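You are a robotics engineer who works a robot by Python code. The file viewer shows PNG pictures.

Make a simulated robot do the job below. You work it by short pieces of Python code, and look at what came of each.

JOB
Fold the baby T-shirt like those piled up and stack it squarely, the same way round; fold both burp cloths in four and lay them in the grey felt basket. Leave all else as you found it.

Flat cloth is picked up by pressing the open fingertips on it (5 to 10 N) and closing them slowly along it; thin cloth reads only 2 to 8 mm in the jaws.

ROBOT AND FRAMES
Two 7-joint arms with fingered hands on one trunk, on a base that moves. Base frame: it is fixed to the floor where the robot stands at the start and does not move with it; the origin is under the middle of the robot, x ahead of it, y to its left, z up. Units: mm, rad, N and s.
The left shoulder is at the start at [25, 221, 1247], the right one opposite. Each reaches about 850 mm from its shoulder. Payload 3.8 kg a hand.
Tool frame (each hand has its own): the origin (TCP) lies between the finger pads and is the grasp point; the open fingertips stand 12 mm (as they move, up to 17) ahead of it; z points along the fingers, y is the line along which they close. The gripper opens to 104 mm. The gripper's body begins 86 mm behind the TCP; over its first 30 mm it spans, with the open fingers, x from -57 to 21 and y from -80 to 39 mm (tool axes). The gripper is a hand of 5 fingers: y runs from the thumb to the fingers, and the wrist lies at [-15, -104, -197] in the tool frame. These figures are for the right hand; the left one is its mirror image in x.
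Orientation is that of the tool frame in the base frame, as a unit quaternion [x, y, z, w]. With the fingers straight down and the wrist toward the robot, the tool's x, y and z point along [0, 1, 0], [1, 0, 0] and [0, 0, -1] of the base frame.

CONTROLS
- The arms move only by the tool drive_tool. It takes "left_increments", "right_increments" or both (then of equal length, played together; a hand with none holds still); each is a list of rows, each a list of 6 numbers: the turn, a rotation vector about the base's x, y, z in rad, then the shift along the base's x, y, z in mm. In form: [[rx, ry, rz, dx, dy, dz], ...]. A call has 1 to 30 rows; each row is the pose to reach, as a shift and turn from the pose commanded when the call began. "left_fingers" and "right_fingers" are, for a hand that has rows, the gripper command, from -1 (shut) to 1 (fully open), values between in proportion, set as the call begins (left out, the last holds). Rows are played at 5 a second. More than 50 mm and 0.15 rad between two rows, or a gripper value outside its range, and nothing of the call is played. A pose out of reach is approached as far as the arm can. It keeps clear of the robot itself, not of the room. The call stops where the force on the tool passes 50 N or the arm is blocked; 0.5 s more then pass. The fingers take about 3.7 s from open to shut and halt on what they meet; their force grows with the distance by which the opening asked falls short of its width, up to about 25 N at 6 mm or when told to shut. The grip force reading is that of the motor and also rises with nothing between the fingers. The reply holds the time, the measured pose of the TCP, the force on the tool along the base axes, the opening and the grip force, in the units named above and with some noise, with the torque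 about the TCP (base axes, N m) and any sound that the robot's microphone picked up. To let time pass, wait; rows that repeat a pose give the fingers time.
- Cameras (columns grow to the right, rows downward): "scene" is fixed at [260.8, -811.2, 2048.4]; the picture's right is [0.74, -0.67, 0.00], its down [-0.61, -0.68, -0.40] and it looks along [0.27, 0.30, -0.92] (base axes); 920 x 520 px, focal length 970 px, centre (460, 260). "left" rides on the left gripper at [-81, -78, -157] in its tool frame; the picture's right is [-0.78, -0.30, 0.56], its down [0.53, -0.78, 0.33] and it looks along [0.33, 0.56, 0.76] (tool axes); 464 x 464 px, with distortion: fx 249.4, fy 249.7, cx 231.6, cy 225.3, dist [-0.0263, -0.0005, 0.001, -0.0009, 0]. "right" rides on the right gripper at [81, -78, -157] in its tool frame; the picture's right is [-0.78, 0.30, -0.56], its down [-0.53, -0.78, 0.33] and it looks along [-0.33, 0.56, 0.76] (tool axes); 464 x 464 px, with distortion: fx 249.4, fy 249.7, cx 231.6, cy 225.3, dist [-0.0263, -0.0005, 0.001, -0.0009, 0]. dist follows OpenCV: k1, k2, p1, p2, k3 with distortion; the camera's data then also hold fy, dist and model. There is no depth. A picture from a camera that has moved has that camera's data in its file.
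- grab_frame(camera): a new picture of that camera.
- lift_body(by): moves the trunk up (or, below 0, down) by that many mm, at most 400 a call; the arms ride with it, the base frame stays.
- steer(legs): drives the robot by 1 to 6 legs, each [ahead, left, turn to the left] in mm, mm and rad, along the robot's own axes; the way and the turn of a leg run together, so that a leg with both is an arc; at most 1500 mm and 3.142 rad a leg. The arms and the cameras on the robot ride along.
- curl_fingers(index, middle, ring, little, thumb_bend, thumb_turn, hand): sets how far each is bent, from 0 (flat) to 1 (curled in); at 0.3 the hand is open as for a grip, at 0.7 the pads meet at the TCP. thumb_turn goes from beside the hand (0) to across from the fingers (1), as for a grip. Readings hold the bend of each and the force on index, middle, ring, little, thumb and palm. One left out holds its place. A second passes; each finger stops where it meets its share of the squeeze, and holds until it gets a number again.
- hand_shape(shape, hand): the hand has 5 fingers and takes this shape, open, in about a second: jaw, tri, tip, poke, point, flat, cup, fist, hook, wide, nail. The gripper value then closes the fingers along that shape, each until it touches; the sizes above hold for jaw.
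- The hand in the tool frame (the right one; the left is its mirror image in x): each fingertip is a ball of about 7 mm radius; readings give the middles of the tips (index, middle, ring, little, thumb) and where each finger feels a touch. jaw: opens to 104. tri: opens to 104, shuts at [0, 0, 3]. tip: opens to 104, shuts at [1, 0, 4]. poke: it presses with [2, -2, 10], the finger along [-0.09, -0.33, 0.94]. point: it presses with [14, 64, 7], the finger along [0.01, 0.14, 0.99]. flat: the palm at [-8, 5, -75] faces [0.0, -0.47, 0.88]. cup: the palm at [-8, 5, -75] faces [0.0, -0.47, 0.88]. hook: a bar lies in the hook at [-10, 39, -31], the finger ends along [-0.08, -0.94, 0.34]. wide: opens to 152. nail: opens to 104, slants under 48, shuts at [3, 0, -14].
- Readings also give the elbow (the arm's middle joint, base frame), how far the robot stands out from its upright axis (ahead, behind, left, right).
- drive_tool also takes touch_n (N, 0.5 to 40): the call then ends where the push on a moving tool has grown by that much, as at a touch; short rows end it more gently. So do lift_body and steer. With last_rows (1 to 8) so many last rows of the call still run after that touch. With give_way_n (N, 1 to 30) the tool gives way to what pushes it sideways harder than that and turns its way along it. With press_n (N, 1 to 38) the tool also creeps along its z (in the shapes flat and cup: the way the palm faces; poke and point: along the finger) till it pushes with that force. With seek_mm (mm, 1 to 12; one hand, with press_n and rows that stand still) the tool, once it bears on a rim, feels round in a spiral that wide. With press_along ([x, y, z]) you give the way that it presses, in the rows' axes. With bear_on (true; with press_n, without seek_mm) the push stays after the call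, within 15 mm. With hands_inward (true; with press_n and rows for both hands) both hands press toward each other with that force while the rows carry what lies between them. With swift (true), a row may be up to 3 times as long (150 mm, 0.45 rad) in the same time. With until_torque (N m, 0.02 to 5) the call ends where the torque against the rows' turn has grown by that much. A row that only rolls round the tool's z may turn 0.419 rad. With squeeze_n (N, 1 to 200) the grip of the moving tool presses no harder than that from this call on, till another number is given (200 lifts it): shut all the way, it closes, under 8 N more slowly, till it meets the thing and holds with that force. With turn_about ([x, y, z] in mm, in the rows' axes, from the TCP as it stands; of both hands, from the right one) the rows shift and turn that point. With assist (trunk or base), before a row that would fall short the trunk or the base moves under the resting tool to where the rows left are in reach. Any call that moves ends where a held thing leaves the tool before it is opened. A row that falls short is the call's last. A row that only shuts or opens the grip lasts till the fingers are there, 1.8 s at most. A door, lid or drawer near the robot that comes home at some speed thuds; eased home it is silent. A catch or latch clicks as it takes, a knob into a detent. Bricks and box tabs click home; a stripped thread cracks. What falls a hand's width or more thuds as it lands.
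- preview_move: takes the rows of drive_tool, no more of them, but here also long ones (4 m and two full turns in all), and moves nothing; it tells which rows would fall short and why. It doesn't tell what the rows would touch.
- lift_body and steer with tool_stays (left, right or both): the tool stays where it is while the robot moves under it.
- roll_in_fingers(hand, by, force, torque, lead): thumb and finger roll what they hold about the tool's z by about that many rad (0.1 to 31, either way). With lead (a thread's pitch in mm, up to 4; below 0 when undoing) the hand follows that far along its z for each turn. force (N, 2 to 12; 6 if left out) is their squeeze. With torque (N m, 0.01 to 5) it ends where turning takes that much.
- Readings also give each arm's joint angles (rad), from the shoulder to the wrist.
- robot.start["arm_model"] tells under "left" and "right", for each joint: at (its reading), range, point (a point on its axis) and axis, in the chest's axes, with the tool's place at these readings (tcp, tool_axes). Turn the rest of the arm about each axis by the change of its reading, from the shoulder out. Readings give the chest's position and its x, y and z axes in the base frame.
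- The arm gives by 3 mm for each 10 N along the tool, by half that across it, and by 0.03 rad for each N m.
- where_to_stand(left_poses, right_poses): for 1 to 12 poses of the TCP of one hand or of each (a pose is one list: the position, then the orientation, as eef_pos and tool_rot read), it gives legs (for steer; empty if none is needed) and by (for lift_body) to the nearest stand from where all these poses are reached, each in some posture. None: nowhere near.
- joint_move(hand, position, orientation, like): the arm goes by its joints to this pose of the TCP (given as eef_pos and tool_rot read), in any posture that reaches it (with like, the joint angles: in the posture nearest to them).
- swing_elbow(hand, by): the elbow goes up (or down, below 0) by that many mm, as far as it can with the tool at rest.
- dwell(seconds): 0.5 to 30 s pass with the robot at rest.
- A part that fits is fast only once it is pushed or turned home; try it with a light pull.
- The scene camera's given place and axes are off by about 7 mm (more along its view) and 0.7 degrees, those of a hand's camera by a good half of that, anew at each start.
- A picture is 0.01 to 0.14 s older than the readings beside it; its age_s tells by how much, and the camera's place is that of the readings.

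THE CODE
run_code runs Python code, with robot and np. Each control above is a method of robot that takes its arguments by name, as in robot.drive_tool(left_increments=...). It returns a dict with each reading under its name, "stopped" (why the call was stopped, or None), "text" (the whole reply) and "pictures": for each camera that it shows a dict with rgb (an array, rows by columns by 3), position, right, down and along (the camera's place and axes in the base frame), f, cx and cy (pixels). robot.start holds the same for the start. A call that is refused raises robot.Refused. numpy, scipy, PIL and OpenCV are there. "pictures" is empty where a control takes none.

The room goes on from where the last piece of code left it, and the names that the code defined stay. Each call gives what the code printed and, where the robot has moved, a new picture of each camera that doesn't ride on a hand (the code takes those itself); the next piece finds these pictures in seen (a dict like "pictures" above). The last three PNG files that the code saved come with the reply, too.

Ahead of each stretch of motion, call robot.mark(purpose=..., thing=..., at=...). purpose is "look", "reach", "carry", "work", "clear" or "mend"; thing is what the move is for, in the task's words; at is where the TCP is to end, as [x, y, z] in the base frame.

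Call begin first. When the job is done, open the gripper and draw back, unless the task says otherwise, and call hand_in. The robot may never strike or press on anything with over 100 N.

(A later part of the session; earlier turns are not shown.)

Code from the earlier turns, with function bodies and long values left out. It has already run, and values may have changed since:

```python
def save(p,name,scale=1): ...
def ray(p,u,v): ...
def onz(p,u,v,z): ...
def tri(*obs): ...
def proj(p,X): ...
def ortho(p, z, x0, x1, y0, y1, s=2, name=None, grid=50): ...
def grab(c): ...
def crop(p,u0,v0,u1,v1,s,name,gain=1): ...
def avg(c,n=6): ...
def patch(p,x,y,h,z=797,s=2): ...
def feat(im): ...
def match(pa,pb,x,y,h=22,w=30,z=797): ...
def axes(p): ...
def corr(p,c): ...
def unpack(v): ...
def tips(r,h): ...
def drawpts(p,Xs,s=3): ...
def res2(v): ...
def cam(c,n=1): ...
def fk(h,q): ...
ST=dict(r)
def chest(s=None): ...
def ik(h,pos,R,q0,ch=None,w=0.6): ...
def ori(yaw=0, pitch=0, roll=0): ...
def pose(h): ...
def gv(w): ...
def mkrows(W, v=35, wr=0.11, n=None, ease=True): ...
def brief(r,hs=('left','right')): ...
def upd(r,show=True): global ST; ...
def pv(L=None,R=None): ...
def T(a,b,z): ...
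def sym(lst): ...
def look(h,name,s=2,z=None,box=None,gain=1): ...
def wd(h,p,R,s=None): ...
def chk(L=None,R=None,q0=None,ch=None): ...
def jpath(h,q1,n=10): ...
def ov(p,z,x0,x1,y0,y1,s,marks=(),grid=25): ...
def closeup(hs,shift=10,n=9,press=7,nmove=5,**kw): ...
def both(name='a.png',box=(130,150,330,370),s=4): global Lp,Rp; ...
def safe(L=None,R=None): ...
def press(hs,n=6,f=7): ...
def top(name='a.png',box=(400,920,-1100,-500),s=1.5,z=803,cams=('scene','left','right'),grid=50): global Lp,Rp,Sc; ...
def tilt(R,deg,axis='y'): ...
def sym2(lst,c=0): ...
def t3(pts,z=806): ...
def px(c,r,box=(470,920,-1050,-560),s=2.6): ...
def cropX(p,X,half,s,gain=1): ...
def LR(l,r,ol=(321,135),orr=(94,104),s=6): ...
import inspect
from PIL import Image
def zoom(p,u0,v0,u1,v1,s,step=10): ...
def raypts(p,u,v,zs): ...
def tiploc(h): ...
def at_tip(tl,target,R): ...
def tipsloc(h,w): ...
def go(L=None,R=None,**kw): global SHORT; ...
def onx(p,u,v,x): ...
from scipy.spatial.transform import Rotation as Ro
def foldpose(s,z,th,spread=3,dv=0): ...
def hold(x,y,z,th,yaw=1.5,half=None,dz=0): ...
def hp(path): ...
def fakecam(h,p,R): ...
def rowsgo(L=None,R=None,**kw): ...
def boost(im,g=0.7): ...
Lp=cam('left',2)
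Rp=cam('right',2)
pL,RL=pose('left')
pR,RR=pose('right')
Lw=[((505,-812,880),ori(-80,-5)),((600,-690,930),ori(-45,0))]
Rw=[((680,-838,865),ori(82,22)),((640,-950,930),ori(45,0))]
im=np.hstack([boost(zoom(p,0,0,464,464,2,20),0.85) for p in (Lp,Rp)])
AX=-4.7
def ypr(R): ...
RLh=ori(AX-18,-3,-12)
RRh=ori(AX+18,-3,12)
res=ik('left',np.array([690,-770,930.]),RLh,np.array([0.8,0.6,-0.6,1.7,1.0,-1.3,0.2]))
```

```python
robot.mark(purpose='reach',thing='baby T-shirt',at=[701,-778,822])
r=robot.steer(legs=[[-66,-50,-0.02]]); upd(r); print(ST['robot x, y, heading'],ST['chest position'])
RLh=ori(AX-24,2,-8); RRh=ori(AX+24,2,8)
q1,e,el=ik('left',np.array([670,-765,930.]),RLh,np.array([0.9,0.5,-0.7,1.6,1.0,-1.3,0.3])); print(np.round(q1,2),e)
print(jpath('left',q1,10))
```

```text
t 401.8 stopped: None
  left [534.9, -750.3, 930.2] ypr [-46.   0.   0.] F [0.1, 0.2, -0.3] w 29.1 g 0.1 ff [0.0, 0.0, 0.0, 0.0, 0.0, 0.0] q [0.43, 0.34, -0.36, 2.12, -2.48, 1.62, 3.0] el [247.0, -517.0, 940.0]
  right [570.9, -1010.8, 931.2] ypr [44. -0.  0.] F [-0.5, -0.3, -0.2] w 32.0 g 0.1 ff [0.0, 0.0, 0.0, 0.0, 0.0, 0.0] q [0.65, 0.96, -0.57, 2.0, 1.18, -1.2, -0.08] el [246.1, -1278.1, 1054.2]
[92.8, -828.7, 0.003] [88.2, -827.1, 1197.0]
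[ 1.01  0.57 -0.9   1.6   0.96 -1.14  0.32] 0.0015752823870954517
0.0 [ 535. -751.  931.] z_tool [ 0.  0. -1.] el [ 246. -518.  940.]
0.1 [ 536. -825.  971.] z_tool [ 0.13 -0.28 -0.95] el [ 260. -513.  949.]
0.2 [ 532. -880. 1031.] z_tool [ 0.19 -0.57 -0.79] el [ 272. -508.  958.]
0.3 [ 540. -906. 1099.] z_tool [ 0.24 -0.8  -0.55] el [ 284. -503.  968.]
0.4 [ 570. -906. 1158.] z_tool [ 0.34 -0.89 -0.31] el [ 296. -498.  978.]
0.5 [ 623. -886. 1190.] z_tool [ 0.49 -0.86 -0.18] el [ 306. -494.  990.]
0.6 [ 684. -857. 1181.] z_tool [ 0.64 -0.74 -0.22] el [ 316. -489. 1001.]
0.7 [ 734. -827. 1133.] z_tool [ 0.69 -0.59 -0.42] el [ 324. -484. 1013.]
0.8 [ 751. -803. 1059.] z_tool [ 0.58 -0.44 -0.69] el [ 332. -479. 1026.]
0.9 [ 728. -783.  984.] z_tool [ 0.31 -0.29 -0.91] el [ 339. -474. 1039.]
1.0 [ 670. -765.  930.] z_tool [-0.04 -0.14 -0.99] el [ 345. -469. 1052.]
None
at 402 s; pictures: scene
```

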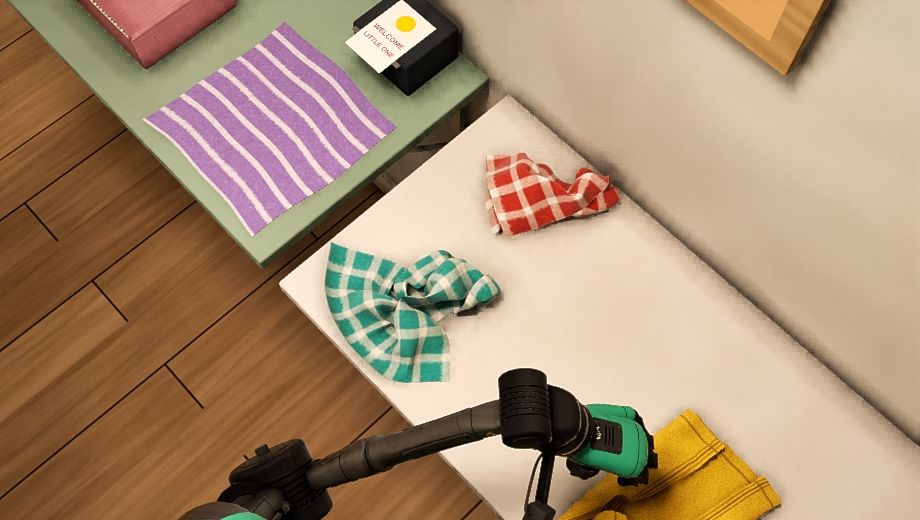

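```python
try:
    r=robot.joint_move(hand='left',position=[670,-765,930],orientation=RLh.as_quat().tolist(),like=q1.round(3).tolist()); upd(r)
except robot.Refused as e: print('refused',e)
```

```text
t 407.0 stopped: None
  left [670.3, -765.7, 930.1] ypr [-29.   2.  -8.] F [0.3, -0.2, -0.5] w 29.1 g 0.0 ff [0.1, 0.1, 0.0, 0.0, 0.0, 0.0] q [1.0, 0.56, -0.88, 1.6, 0.94, -1.15, 0.32] el [345.1, -469.8, 1048.1]
  right [572.2, -1010.0, 930.4] ypr [44. -0.  0.] F [0.3, 0.1, 0.1] w 32.0 g 0.0 ff [0.0, 0.1, 0.0, 0.0, 0.0, 0.0] q [0.65, 0.96, -0.57, 1.99, 1.18, -1.2, -0.08] el [246.1, -1277.9, 1055.0]
at 407 s; pictures: scene
```

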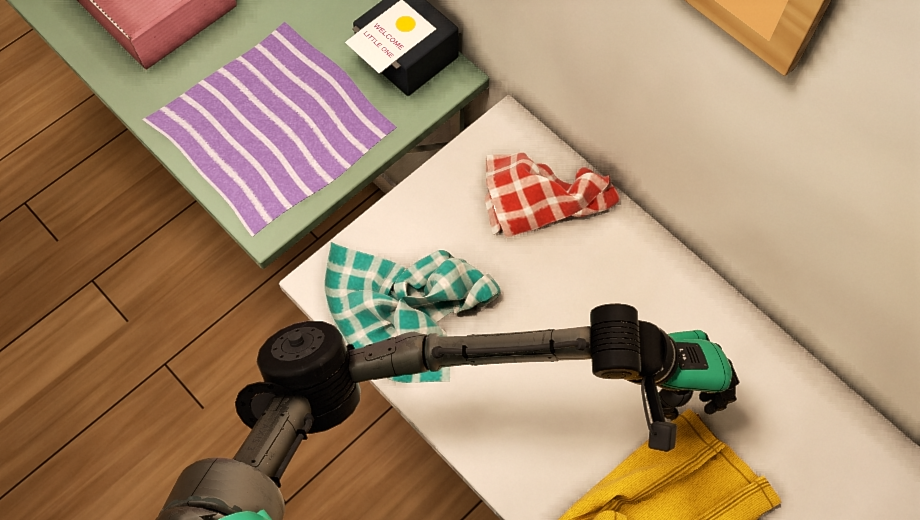

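```python
Lw=[((698,-778,862),RLh),((702,-779,822),RLh)]; Rw=[((690,-905,870),RRh),((703,-890,822),RRh)]
assert safe(L=Lw,R=Rw)
robot.mark(purpose='reach',thing='baby T-shirt',at=[703,-890,815])
go(L=Lw,R=Rw,v=28,lw=30,rw=30,show=False)
assert not SHORT
press(['left','right'],6,7)
Lp=cam('left',2); Rp=cam('right',2)
Image.fromarray(np.hstack([boost(zoom(Lp,170,200,330,360,5),0.8),zoom(Rp,130,200,290,360,5)])).save('a.png')
print(np.round(tips(ST,'left'),1)); print(np.round(tips(ST,'right'),1))
```

```text
t 411.9 stopped: None
  left [701.1, -780.4, 818.0] ypr [-29.   2.  -8.] F [0.3, 1.4, 7.3] w 29.9 g 0.1 ff [0.1, 0.1, 0.0, 0.0, 0.0, 0.1] q [0.93, 0.39, -0.94, 1.25, 0.89, -0.91, 0.16] el [348.0, -515.1, 1019.9]
  right [701.8, -888.5, 816.5] ypr [19.  2.  8.] F [-0.5, -1.9, 7.4] w 30.4 g 0.1 ff [0.0, 0.0, 0.0, 0.1, 0.0, 0.0] q [0.81, 0.37, -0.79, 1.33, 0.66, -0.98, 0.32] el [328.9, -1132.9, 997.0]
   left joints allow a turn about the tool's z of: [0.873, -1.745] | right joints allow a turn about the tool's z of: [1.745, -1.047]
[[ 717.8 -796.9  815.8]
 [ 725.2 -782.3  813.4]
 [ 734.  -768.6  815.3]
 [ 743.3 -753.9  824.8]
 [ 681.  -768.6  813.9]]
[[ 720.7 -874.1  813.8]
 [ 725.3 -890.8  811.4]
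 [ 731.2 -906.3  813.7]
 [ 739.  -922.4  824.3]
 [ 679.9 -896.1  812.2]]
at 412 s; pictures: scene, a.png
```

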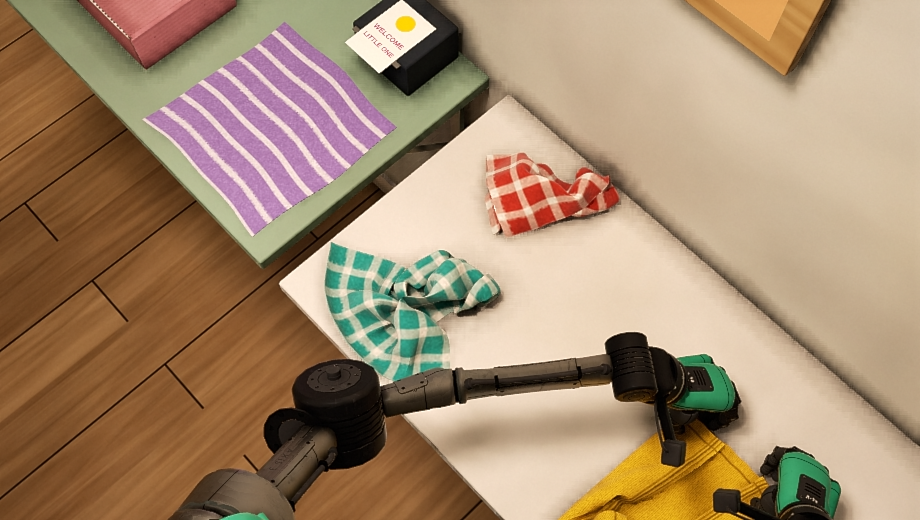

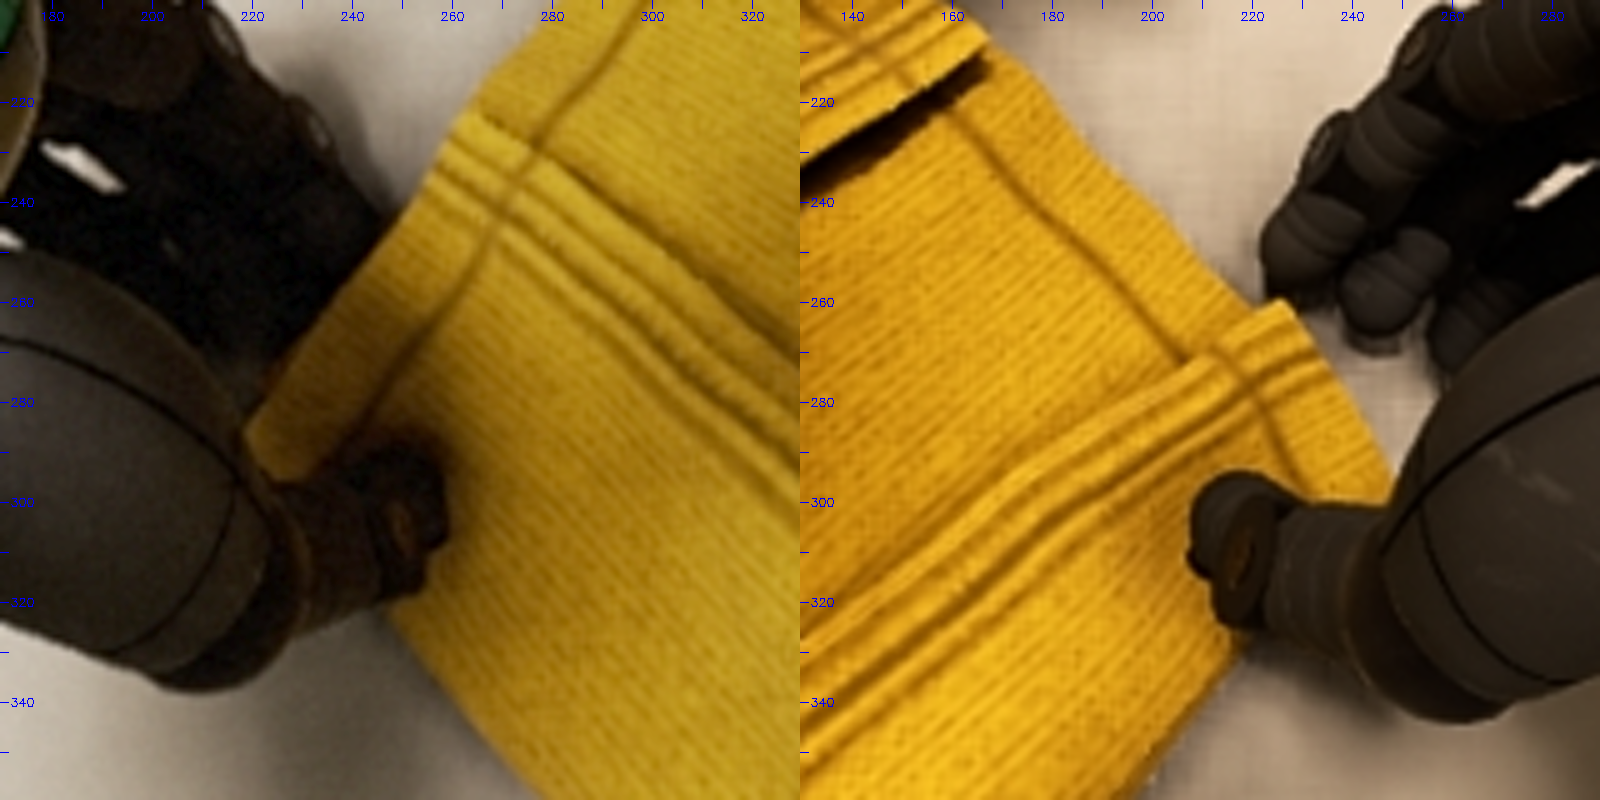

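```python
RLh2=ori(AX-25,-4,-6); RRh2=ori(AX+25,-2,6)
tL=tips(ST,'left')[4]; tR=tips(ST,'right')[4]
pl=at_tip(tiploc('left')[4],tL,RLh2); pr=at_tip(tiploc('right')[4],tR,RRh2)
assert safe(L=[(pl,RLh2)],R=[(pr,RRh2)])
go(L=[(pl,RLh2)],R=[(pr,RRh2)],n=3,ease=False,press_n=7,press_along=[0,0,-1],show=False)
print(np.round(tips(ST,'left')[[0,1,4]],1),np.round(tips(ST,'right')[[0,1,4]],1))
closeup(['left','right'],-13,n=8,press=7,nmove=5)
Lp=cam('left',2); Rp=cam('right',2)
Image.fromarray(np.hstack([boost(zoom(Lp,170,200,330,360,5),0.8),zoom(Rp,130,200,290,360,5)])).save('a.png')
```

```text
[[ 718.6 -797.5  812.4]
 [ 725.5 -781.8  810.9]
 [ 681.6 -771.   816.2]] [[ 720.8 -873.4  810.3]
 [ 726.2 -890.5  809.4]
 [ 680.5 -896.3  811.8]]
t 415.2 stopped: None
  left [690.7, -774.0, 815.6] ypr [-29.  -3.  -6.] F [1.3, 1.6, 7.8] w 6.8 g 25.2 ff [4.6, 0.1, 0.0, 0.1, 0.1, 0.0] q [0.96, 0.39, -0.96, 1.25, 0.88, -1.0, 0.17] el [352.0, -517.0, 1024.0]
  right [689.4, -891.5, 815.5] ypr [20. -2.  6.] F [-0.8, -1.1, 6.0] w 0.0 g 25.4 ff [0.1, 0.1, 0.0, 0.0, 0.0, 0.1] q [0.83, 0.37, -0.81, 1.35, 0.66, -1.06, 0.31] el [331.9, -1133.9, 1000.0]
   left joints allow a turn about the tool's z of: [0.873, -1.745] | right joints allow a turn about the tool's z of: [1.745, -1.222]
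at 415 s; pictures: scene, a.png
```

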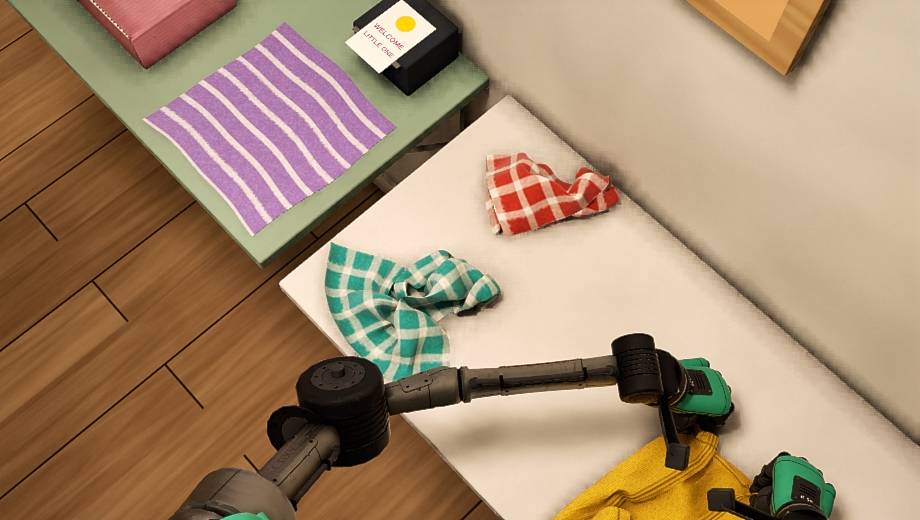

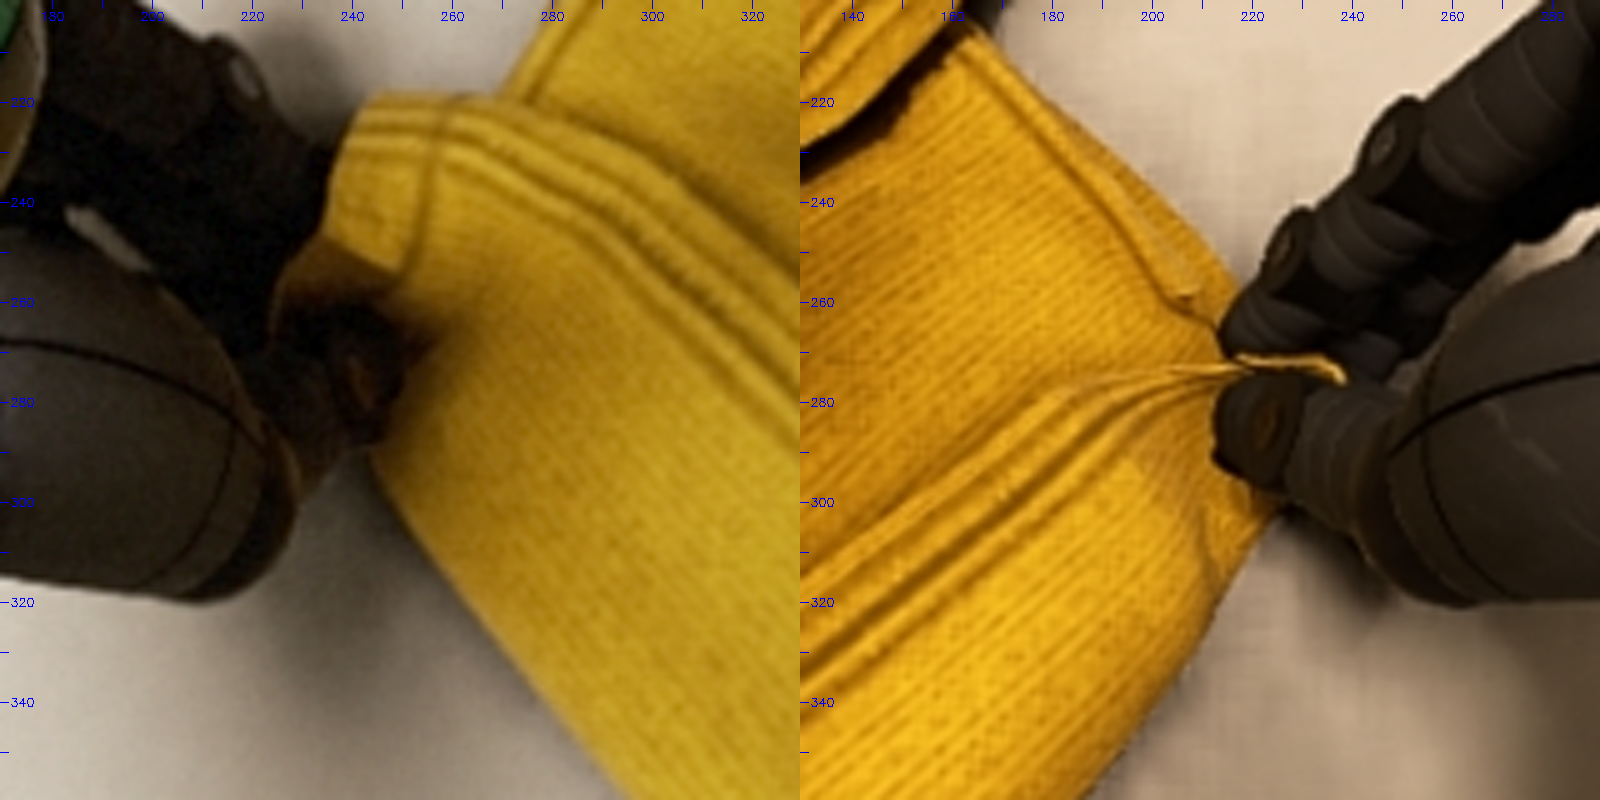

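```python
pL0,RL0=pose('left'); pR0,RR0=pose('right')
ang=np.radians(AX); u=np.array([np.cos(ang),np.sin(ang),0]); vv=np.array([-np.sin(ang),np.cos(ang),0])
def hemfold(s,z,th,dv=0,sp=0):
    Q=Ro.from_rotvec(-vv*np.radians(th))
    d=s*u+dv*vv
    return (np.r_[(pL0+d+sp*vv)[:2],z],Q*RL0),(np.r_[(pR0+d-sp*vv)[:2],z],Q*RR0)
def hf(path):
    W=[hemfold(*p) for p in path]; return [w[0] for w in W],[w[1] for w in W]
La,Ra=hf([(-4,838,0),(-22,875,2),(-62,910,6)])
Lb,Rb=hf([(-125,928,14),(-190,912,27),(-240,875,42),(-268,842,54)])
print(pv(L=La+Lb,R=Ra+Rb))
robot.mark(purpose='work',thing='baby T-shirt',at=[422,-870,835])
assert safe(L=La,R=Ra)
go(L=La,R=Ra,v=18,wr=0.08)
Sc=cam('scene',2); Lp=cam('left',2); Rp=cam('right',2)
Image.fromarray(np.hstack([boost(zoom(Lp,170,150,430,410,3),0.8),zoom(Rp,40,150,300,410,3)])).save('a.png')
```

```text
every row is in reach
left fingertips at the last pose, as now bent (base frame): [[430.0, -763.0, 840.0], [433.0, -745.0, 843.0], [437.0, -731.0, 848.0], [435.0, -716.0, 861.0], [421.0, -753.0, 835.0]]
right fingertips at the last pose, as now bent (base frame): [[428.0, -863.0, 836.0], [430.0, -877.0, 837.0], [430.0, -897.0, 845.0], [426.0, -910.0, 858.0], [420.0, -872.0, 828.0]]
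None
t 417.7 stopped: None
  left [628.5, -769.3, 904.3] ypr [-30.   2.  -4.] F [0.4, 0.1, -0.5] w 2.6 g 11.8 ff [0.0, 0.1, 0.0, 0.0, 0.1, 0.1] q [0.89, 0.61, -0.9, 1.78, 0.8, -1.18, 0.4] el [322.9, -457.0, 1031.0]
  right [627.8, -887.3, 904.7] ypr [20.  4.  3.] F [0.0, -0.3, 0.0] w 0.0 g 11.2 ff [0.1, 0.1, 0.0, 0.1, 0.0, 0.0] q [0.75, 0.53, -0.76, 1.85, 0.56, -1.28, 0.52] el [306.0, -1176.9, 999.0]
   left joints allow a turn about the tool's z of: [2.269, -1.396] | right joints allow a turn about the tool's z of: [1.222, -3.142]
at 418 s; pictures: scene, a.png
```

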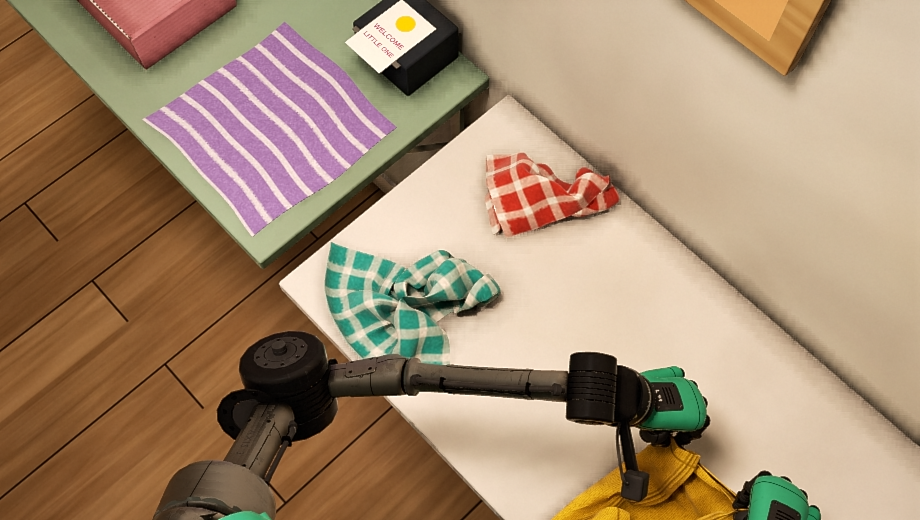

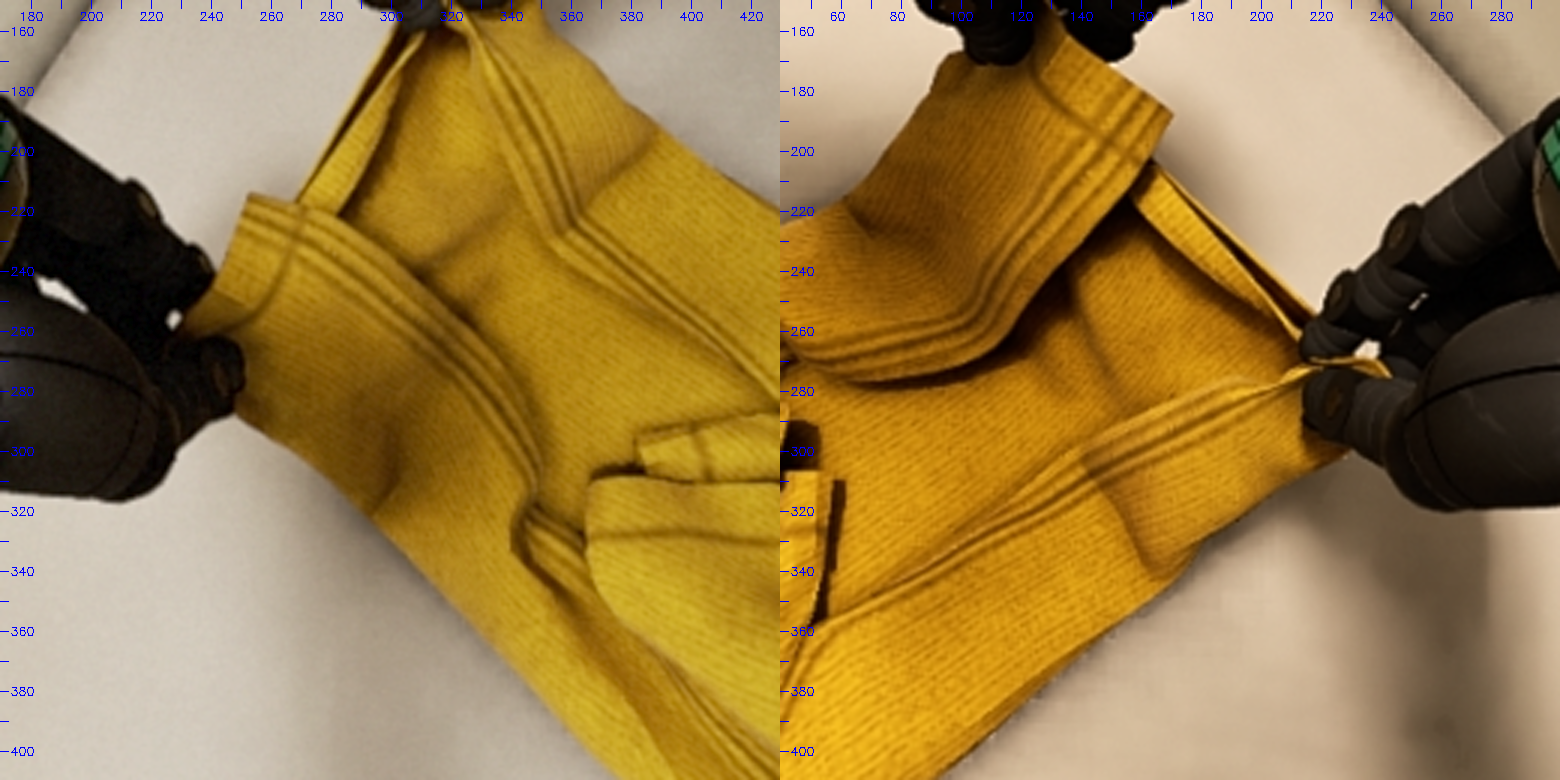

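```python
assert safe(L=Lb,R=Rb)
go(L=Lb,R=Rb,v=22,wr=0.08)
Sc=cam('scene',2); Lp=cam('left',2); Rp=cam('right',2)
Image.fromarray(np.hstack([boost(zoom(Lp,170,150,430,410,3),0.8),zoom(Rp,40,150,300,410,3)])).save('a.png')
top('b.png',box=(400,650,-950,-680),s=2.1,z=812,cams=('scene',),grid=25)
```

```text
t 421.1 stopped: None
  left [423.3, -752.0, 842.2] ypr [-40.  45.  22.] F [1.4, 1.5, -1.2] w 0.0 g 10.9 ff [0.0, 0.1, 0.0, 0.0, 0.0, 0.1] q [-0.13, 0.97, -1.0, 2.29, -1.42, -0.79, 1.54] el [103.3, -378.0, 1008.9]
  right [421.7, -870.2, 842.4] ypr [ 33.  45. -23.] F [-0.2, -2.2, 2.0] w 0.0 g 10.6 ff [0.0, 0.1, 0.0, 0.1, 0.0, 0.0] q [0.0, 0.79, -1.2, 2.23, -1.37, -1.04, 1.38] el [119.1, -1234.9, 968.0]
   left joints allow a turn about the tool's z of: [4.712, -1.396] | right joints allow a turn about the tool's z of: [1.222, -4.887]
at 421 s; pictures: scene, a.png, b.png
```

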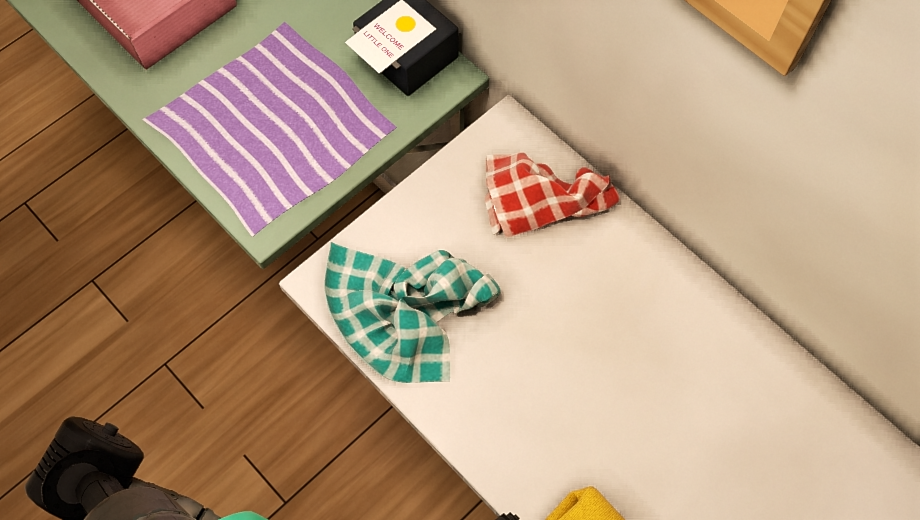

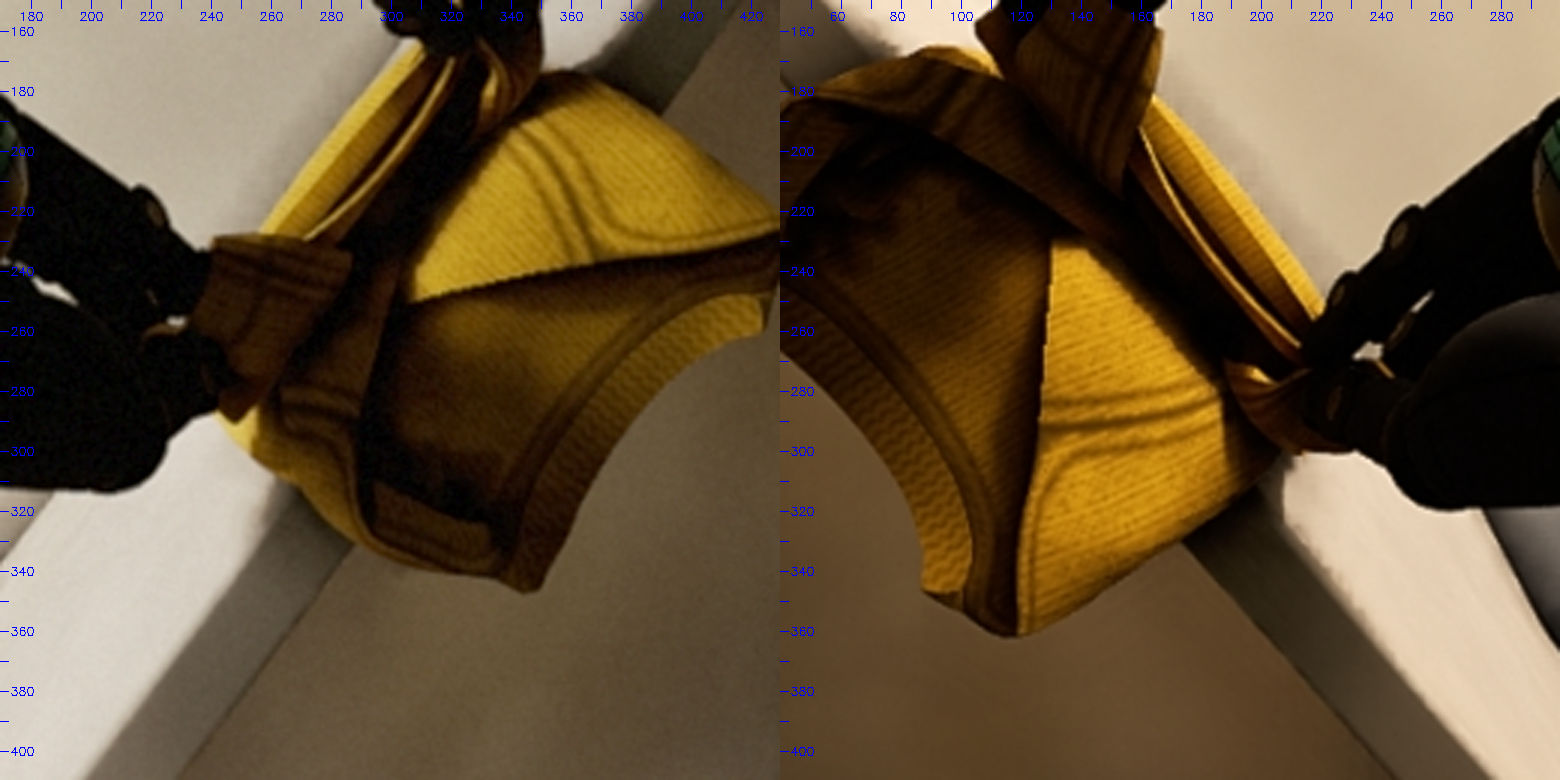

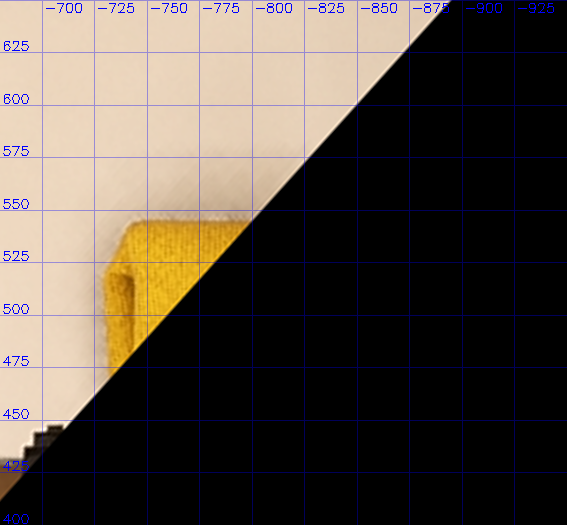

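```python
Image.fromarray(np.hstack([boost(zoom(Lp,200,140,464,400,3),0.55),boost(zoom(Rp,0,120,264,380,3),0.55)])).save('a.png')
print('R tip',tri((Lp,422,258),(Rp,87,345)))
print('R seam',tri((Lp,366,237),(Rp,126,288)))
print('R fold@edge',np.round(onx(Rp,200,307,436)),np.round(onx(Lp,362,174,436)))
print('L fold@edge',np.round(onx(Lp,272,310,431)))
```

```text
R tip (array([ 408. , -843.8,  739.2]), [2.0, 2.0])
R seam (array([ 411.6, -830. ,  782.8]), [0.7, 0.7])
R fold@edge [ 436. -880.  806.] [ 436. -879.  806.]
L fold@edge [ 431. -743.  800.]
at 421 s; pictures: a.png
```

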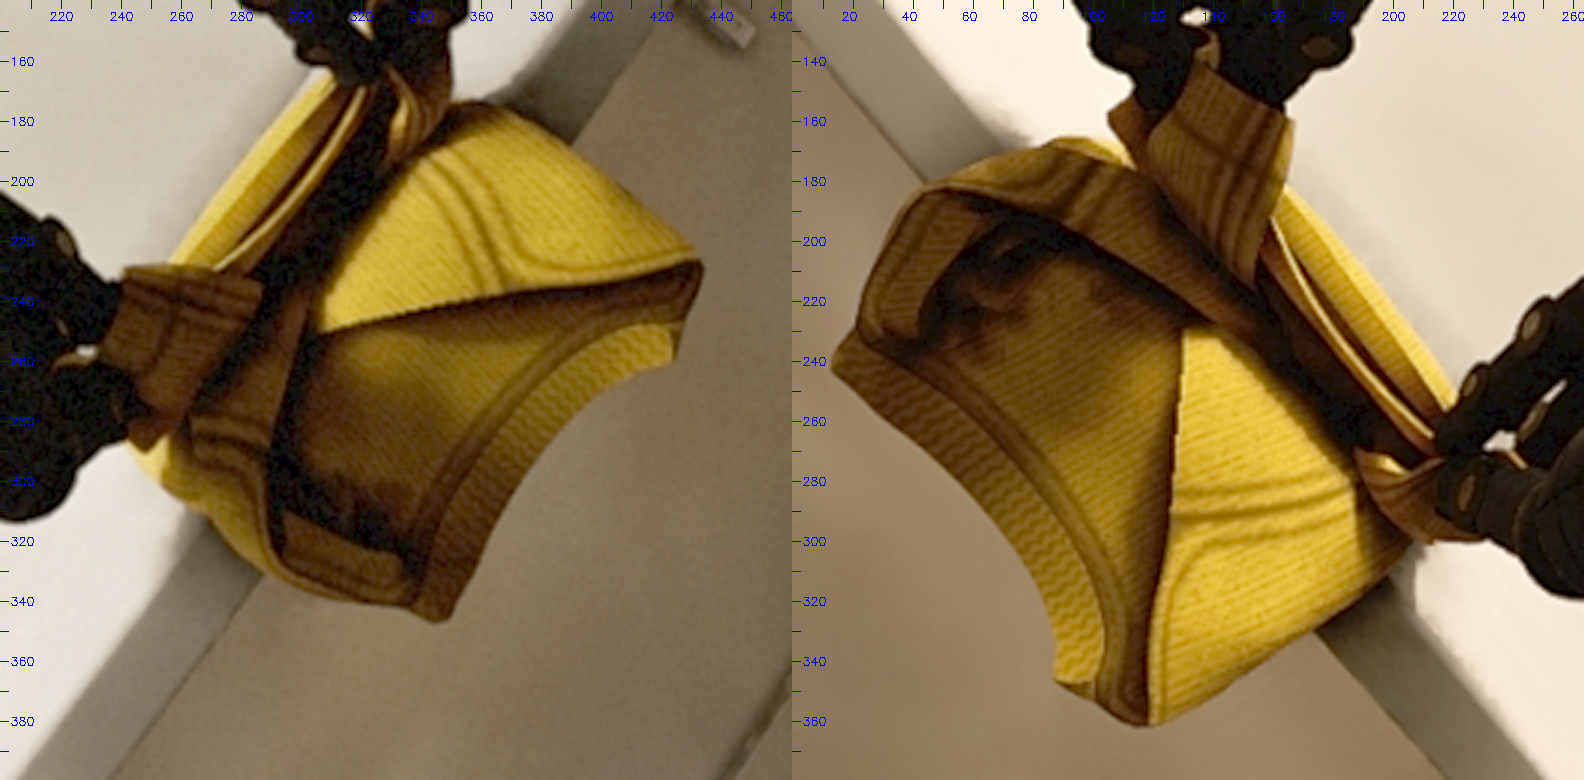

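```python
print('L tip',tri((Lp,347,346),(Rp,13,243)))
print('L base',tri((Lp,337,338),(Rp,23,232)))
print('L sh',tri((Lp,293,326),(Rp,46,182)))
print('R base',tri((Lp,433,228),(Rp,119,361)))
print('collar mid',tri((Lp,378,288),(Rp,65,287)))
print('hem L flap corner',tri((Lp,240,229),(Rp,166,159)))
```

```text
L tip (array([ 410.9, -758.3,  744.9]), [1.7, 1.7])
L base (array([ 406.7, -758.6,  757.6]), [1.5, 1.5])
L sh (array([ 397.8, -747.2,  793.8]), [0.4, 0.4])
R base (array([ 408.6, -867. ,  746.6]), [0.8, 0.8])
collar mid (array([ 403.6, -804.3,  756.9]), [1.5, 1.5])
hem L flap corner (array([ 415.9, -777. ,  860.2]), [0.2, 0.2])
at 421 s; pictures: none, as the robot has not moved
```

```python
L1,R1=hf([(-279,837,57),(-287,829,60)])
pL,RL=L1[-1]; pR,RR=R1[-1]
L2=[(pL+[-14,4,0],RL)]; R2=[(pR+[-14,-4,0],RR)]
RLg=ori(-40,65); RRg=ori(34,65)
L3=[((372,-722,822),ori(-42,58,10)),((400,-712,802),RLg),((428,-735,798),RLg),((430,-770,798),RLg)]
R3=[((372,-905,822),ori(35,58,-10)),((402,-915,802),RRg),((431,-890,798),RRg),((432,-852,798),RRg)]
print(pv(L=L1+L2+L3,R=R1+R2+R3))
```

```text
right hand would fall short: row 2, 3, 4, 5, 6, 7 (row 2: the arm would meet the robot's body; short by 6.0 mm and 0.017 rad; the last pose is in reach with the trunk moved by -50.0 mm; with assist the robot looks for a place from which the rows are in reach)
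left fingertips at the last pose, as now bent (base frame): [[431.0, -781.0, 805.0], [442.0, -764.0, 801.0], [448.0, -749.0, 799.0], [450.0, -730.0, 805.0], [431.0, -768.0, 799.0]]
right fingertips at the last pose, as now bent (base frame): [[435.0, -842.0, 802.0], [443.0, -859.0, 797.0], [448.0, -875.0, 798.0], [448.0, -893.0, 805.0], [432.0, -851.0, 791.0]]
None
at 421 s; pictures: scene
```

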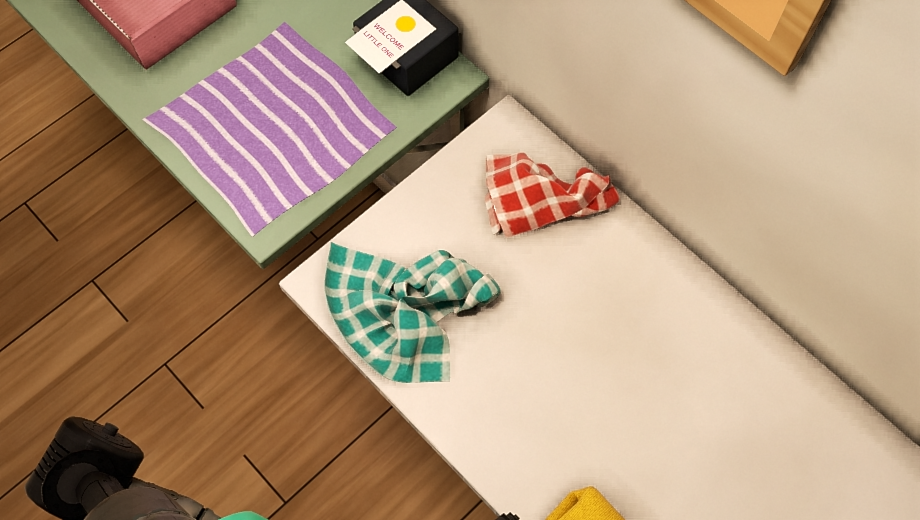

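```python
L1=[((413,-751,837),ori(-42,51,14)),((404,-750,829),ori(-44,56,6))]
R1=[((411,-869,837),ori(36,51,-14)),((403,-869,829),ori(39,56,-6))]
L2=[((391,-742,829),ori(-44,58,3))]; R2=[((390,-877,829),ori(39,58,-3))]
RLg=ori(-41,65); RRg=ori(36,65)
L3=[((378,-712,820),ori(-46,62,0)),((402,-708,802),RLg),((428,-733,798),RLg),((430,-770,798),RLg)]
R3=[((378,-912,820),ori(42,62,0)),((404,-918,802),RRg),((431,-892,798),RRg),((432,-852,798),RRg)]
print(pv(L=L1+L2+L3,R=R1+R2+R3))
```

```text
right hand would fall short: row 7 (row 7: the arm would meet the robot's body; short by 12.0 mm and 0.0 rad; the last pose is in reach with the trunk moved by -50.0 mm; with assist the robot looks for a place from which the rows are in reach)
left fingertips at the last pose, as now bent (base frame): [[431.0, -781.0, 805.0], [442.0, -764.0, 801.0], [448.0, -749.0, 799.0], [451.0, -730.0, 805.0], [431.0, -768.0, 799.0]]
right fingertips at the last pose, as now bent (base frame): [[435.0, -841.0, 802.0], [443.0, -859.0, 797.0], [449.0, -874.0, 798.0], [450.0, -892.0, 805.0], [432.0, -851.0, 791.0]]
None
at 421 s; pictures: scene
```

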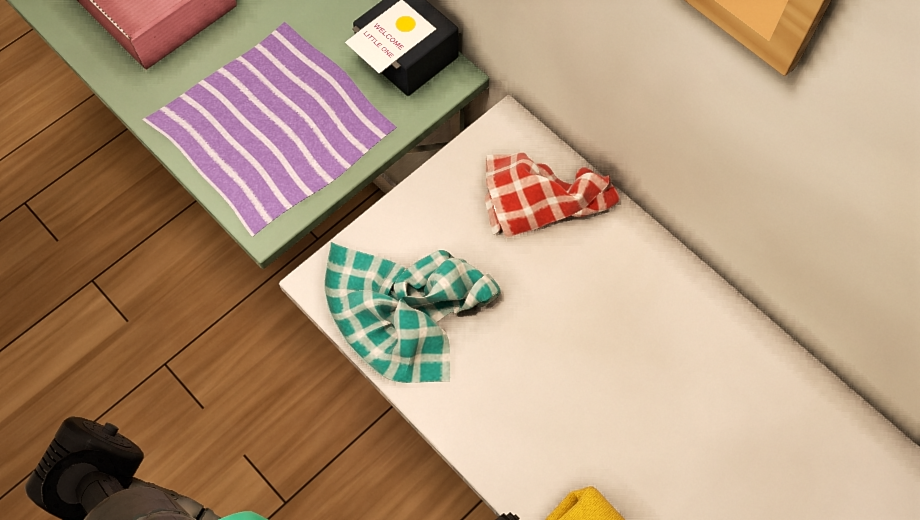

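```python
go(L=L1,R=R1,v=10,wr=0.08,show=False); assert not SHORT
go(L=L2,R=R2,n=6,ease=False,lw=70,rw=70,show=False)
RLg=ori(-41,65); RRg=ori(44,65)
L3=[((378,-712,820),ori(-46,62,0)),((398,-705,803),RLg)]; R3=[((378,-912,820),ori(44,62,0)),((400,-920,803),RRg)]
assert safe(L=L3,R=R3)
robot.mark(purpose='reach',thing='baby T-shirt',at=[414,-858,808])
go(L=L3,R=R3,v=20)
Sc=cam('scene',2); Lp=cam('left',3); Rp=cam('right',3)
Image.fromarray(np.hstack([boost(zoom(Lp,190,170,400,340,4),0.7),boost(zoom(Rp,60,170,270,340,4),0.7)])).save('a.png')
top('b.png',box=(400,650,-950,-680),s=2.1,z=815,cams=('scene',),grid=25)
```

```text
t 426.1 stopped: None
  left [397.4, -705.0, 803.6] ypr [-41.  65.  -0.] F [1.4, 1.1, -1.7] w 70.7 g 0.1 ff [0.0, 0.0, 0.0, 0.0, 0.0, 0.1] q [0.06, 1.11, -1.21, 1.86, -2.29, -1.04, 2.82] el [133.9, -354.8, 1039.1]
  right [400.3, -920.5, 803.6] ypr [43. 65.  1.] F [-0.7, -2.0, 1.0] w 72.0 g 0.1 ff [0.0, 0.0, 0.1, 0.1, 0.0, 0.0] q [0.24, 1.08, -1.4, 1.85, -2.24, -1.03, 2.78] el [159.0, -1291.1, 1032.9]
   left joints allow a turn about the tool's z of: [1.745, -1.047] | right joints allow a turn about the tool's z of: [4.014, -1.745]
at 427 s; pictures: scene, a.png, b.png
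```

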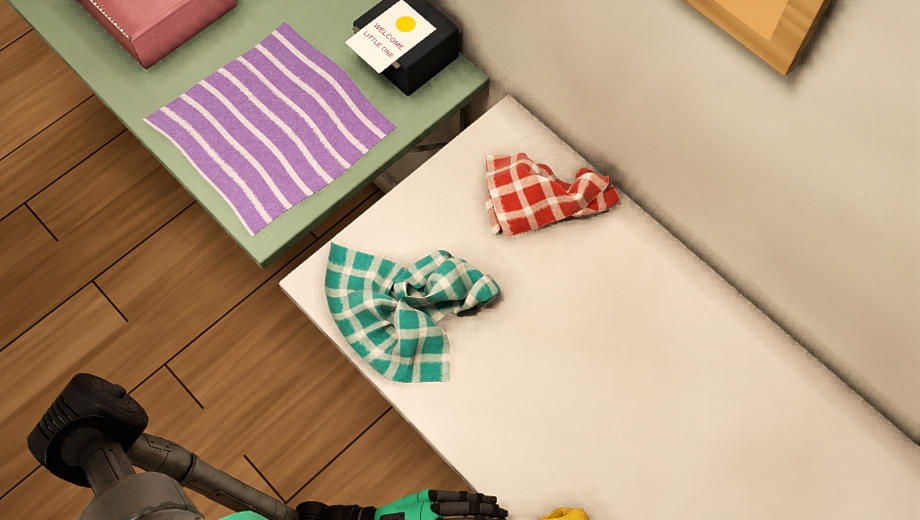

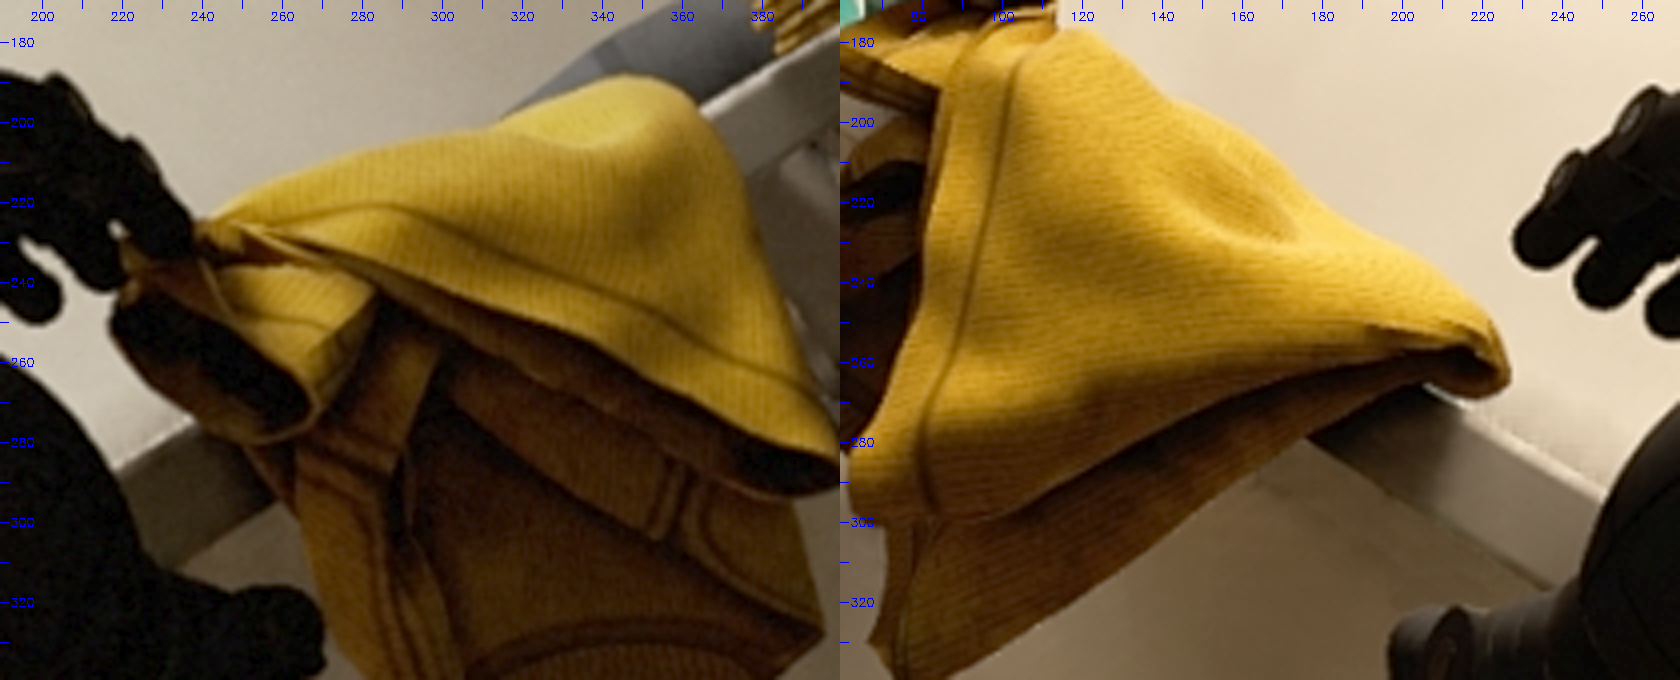

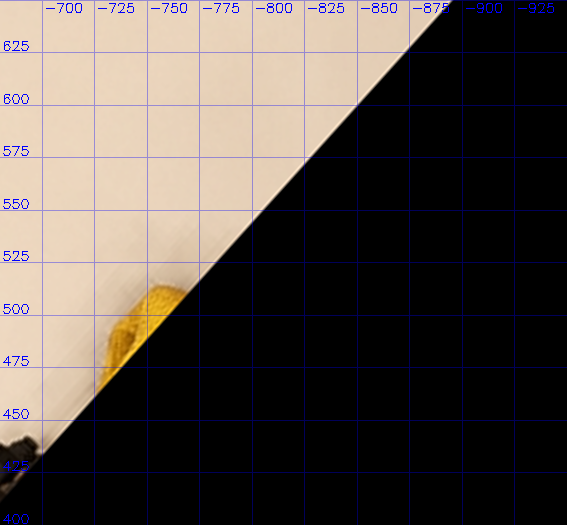

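```python
Lp=cam('left',4); Rp=cam('right',4)
Image.fromarray(np.hstack([boost(zoom(Lp,170,160,430,400,4),0.5),boost(zoom(Rp,0,110,260,380,4)[:960],0.5)])).save('a.png')
Image.fromarray(np.hstack([boost(zoom(Lp,190,190,310,300,8),0.45),boost(zoom(Rp,10,110,130,220,8),0.55)])).save('b.png')
print(np.round(tips(ST,'left'),1)); print([np.round(np.array(proj(Lp,t)).ravel()[:2]) for t in tips(ST,'left')]); print([np.round(np.array(proj(Rp,t)).ravel()[:2]) for t in tips(ST,'left')])
```

```text
[[ 409.8 -723.1  839.9]
 [ 421.4 -711.4  839.9]
 [ 429.4 -695.8  842.9]
 [ 430.6 -677.1  848.7]
 [ 385.8 -694.5  762. ]]
[array([230., 225.]), array([216., 235.]), array([198., 242.]), array([176., 246.]), array([261., 329.])]
[array([105., 165.]), array([106., 168.]), array([104., 166.]), array([ 99., 159.]), array([ 29., 204.])]
at 427 s; pictures: b.png
```

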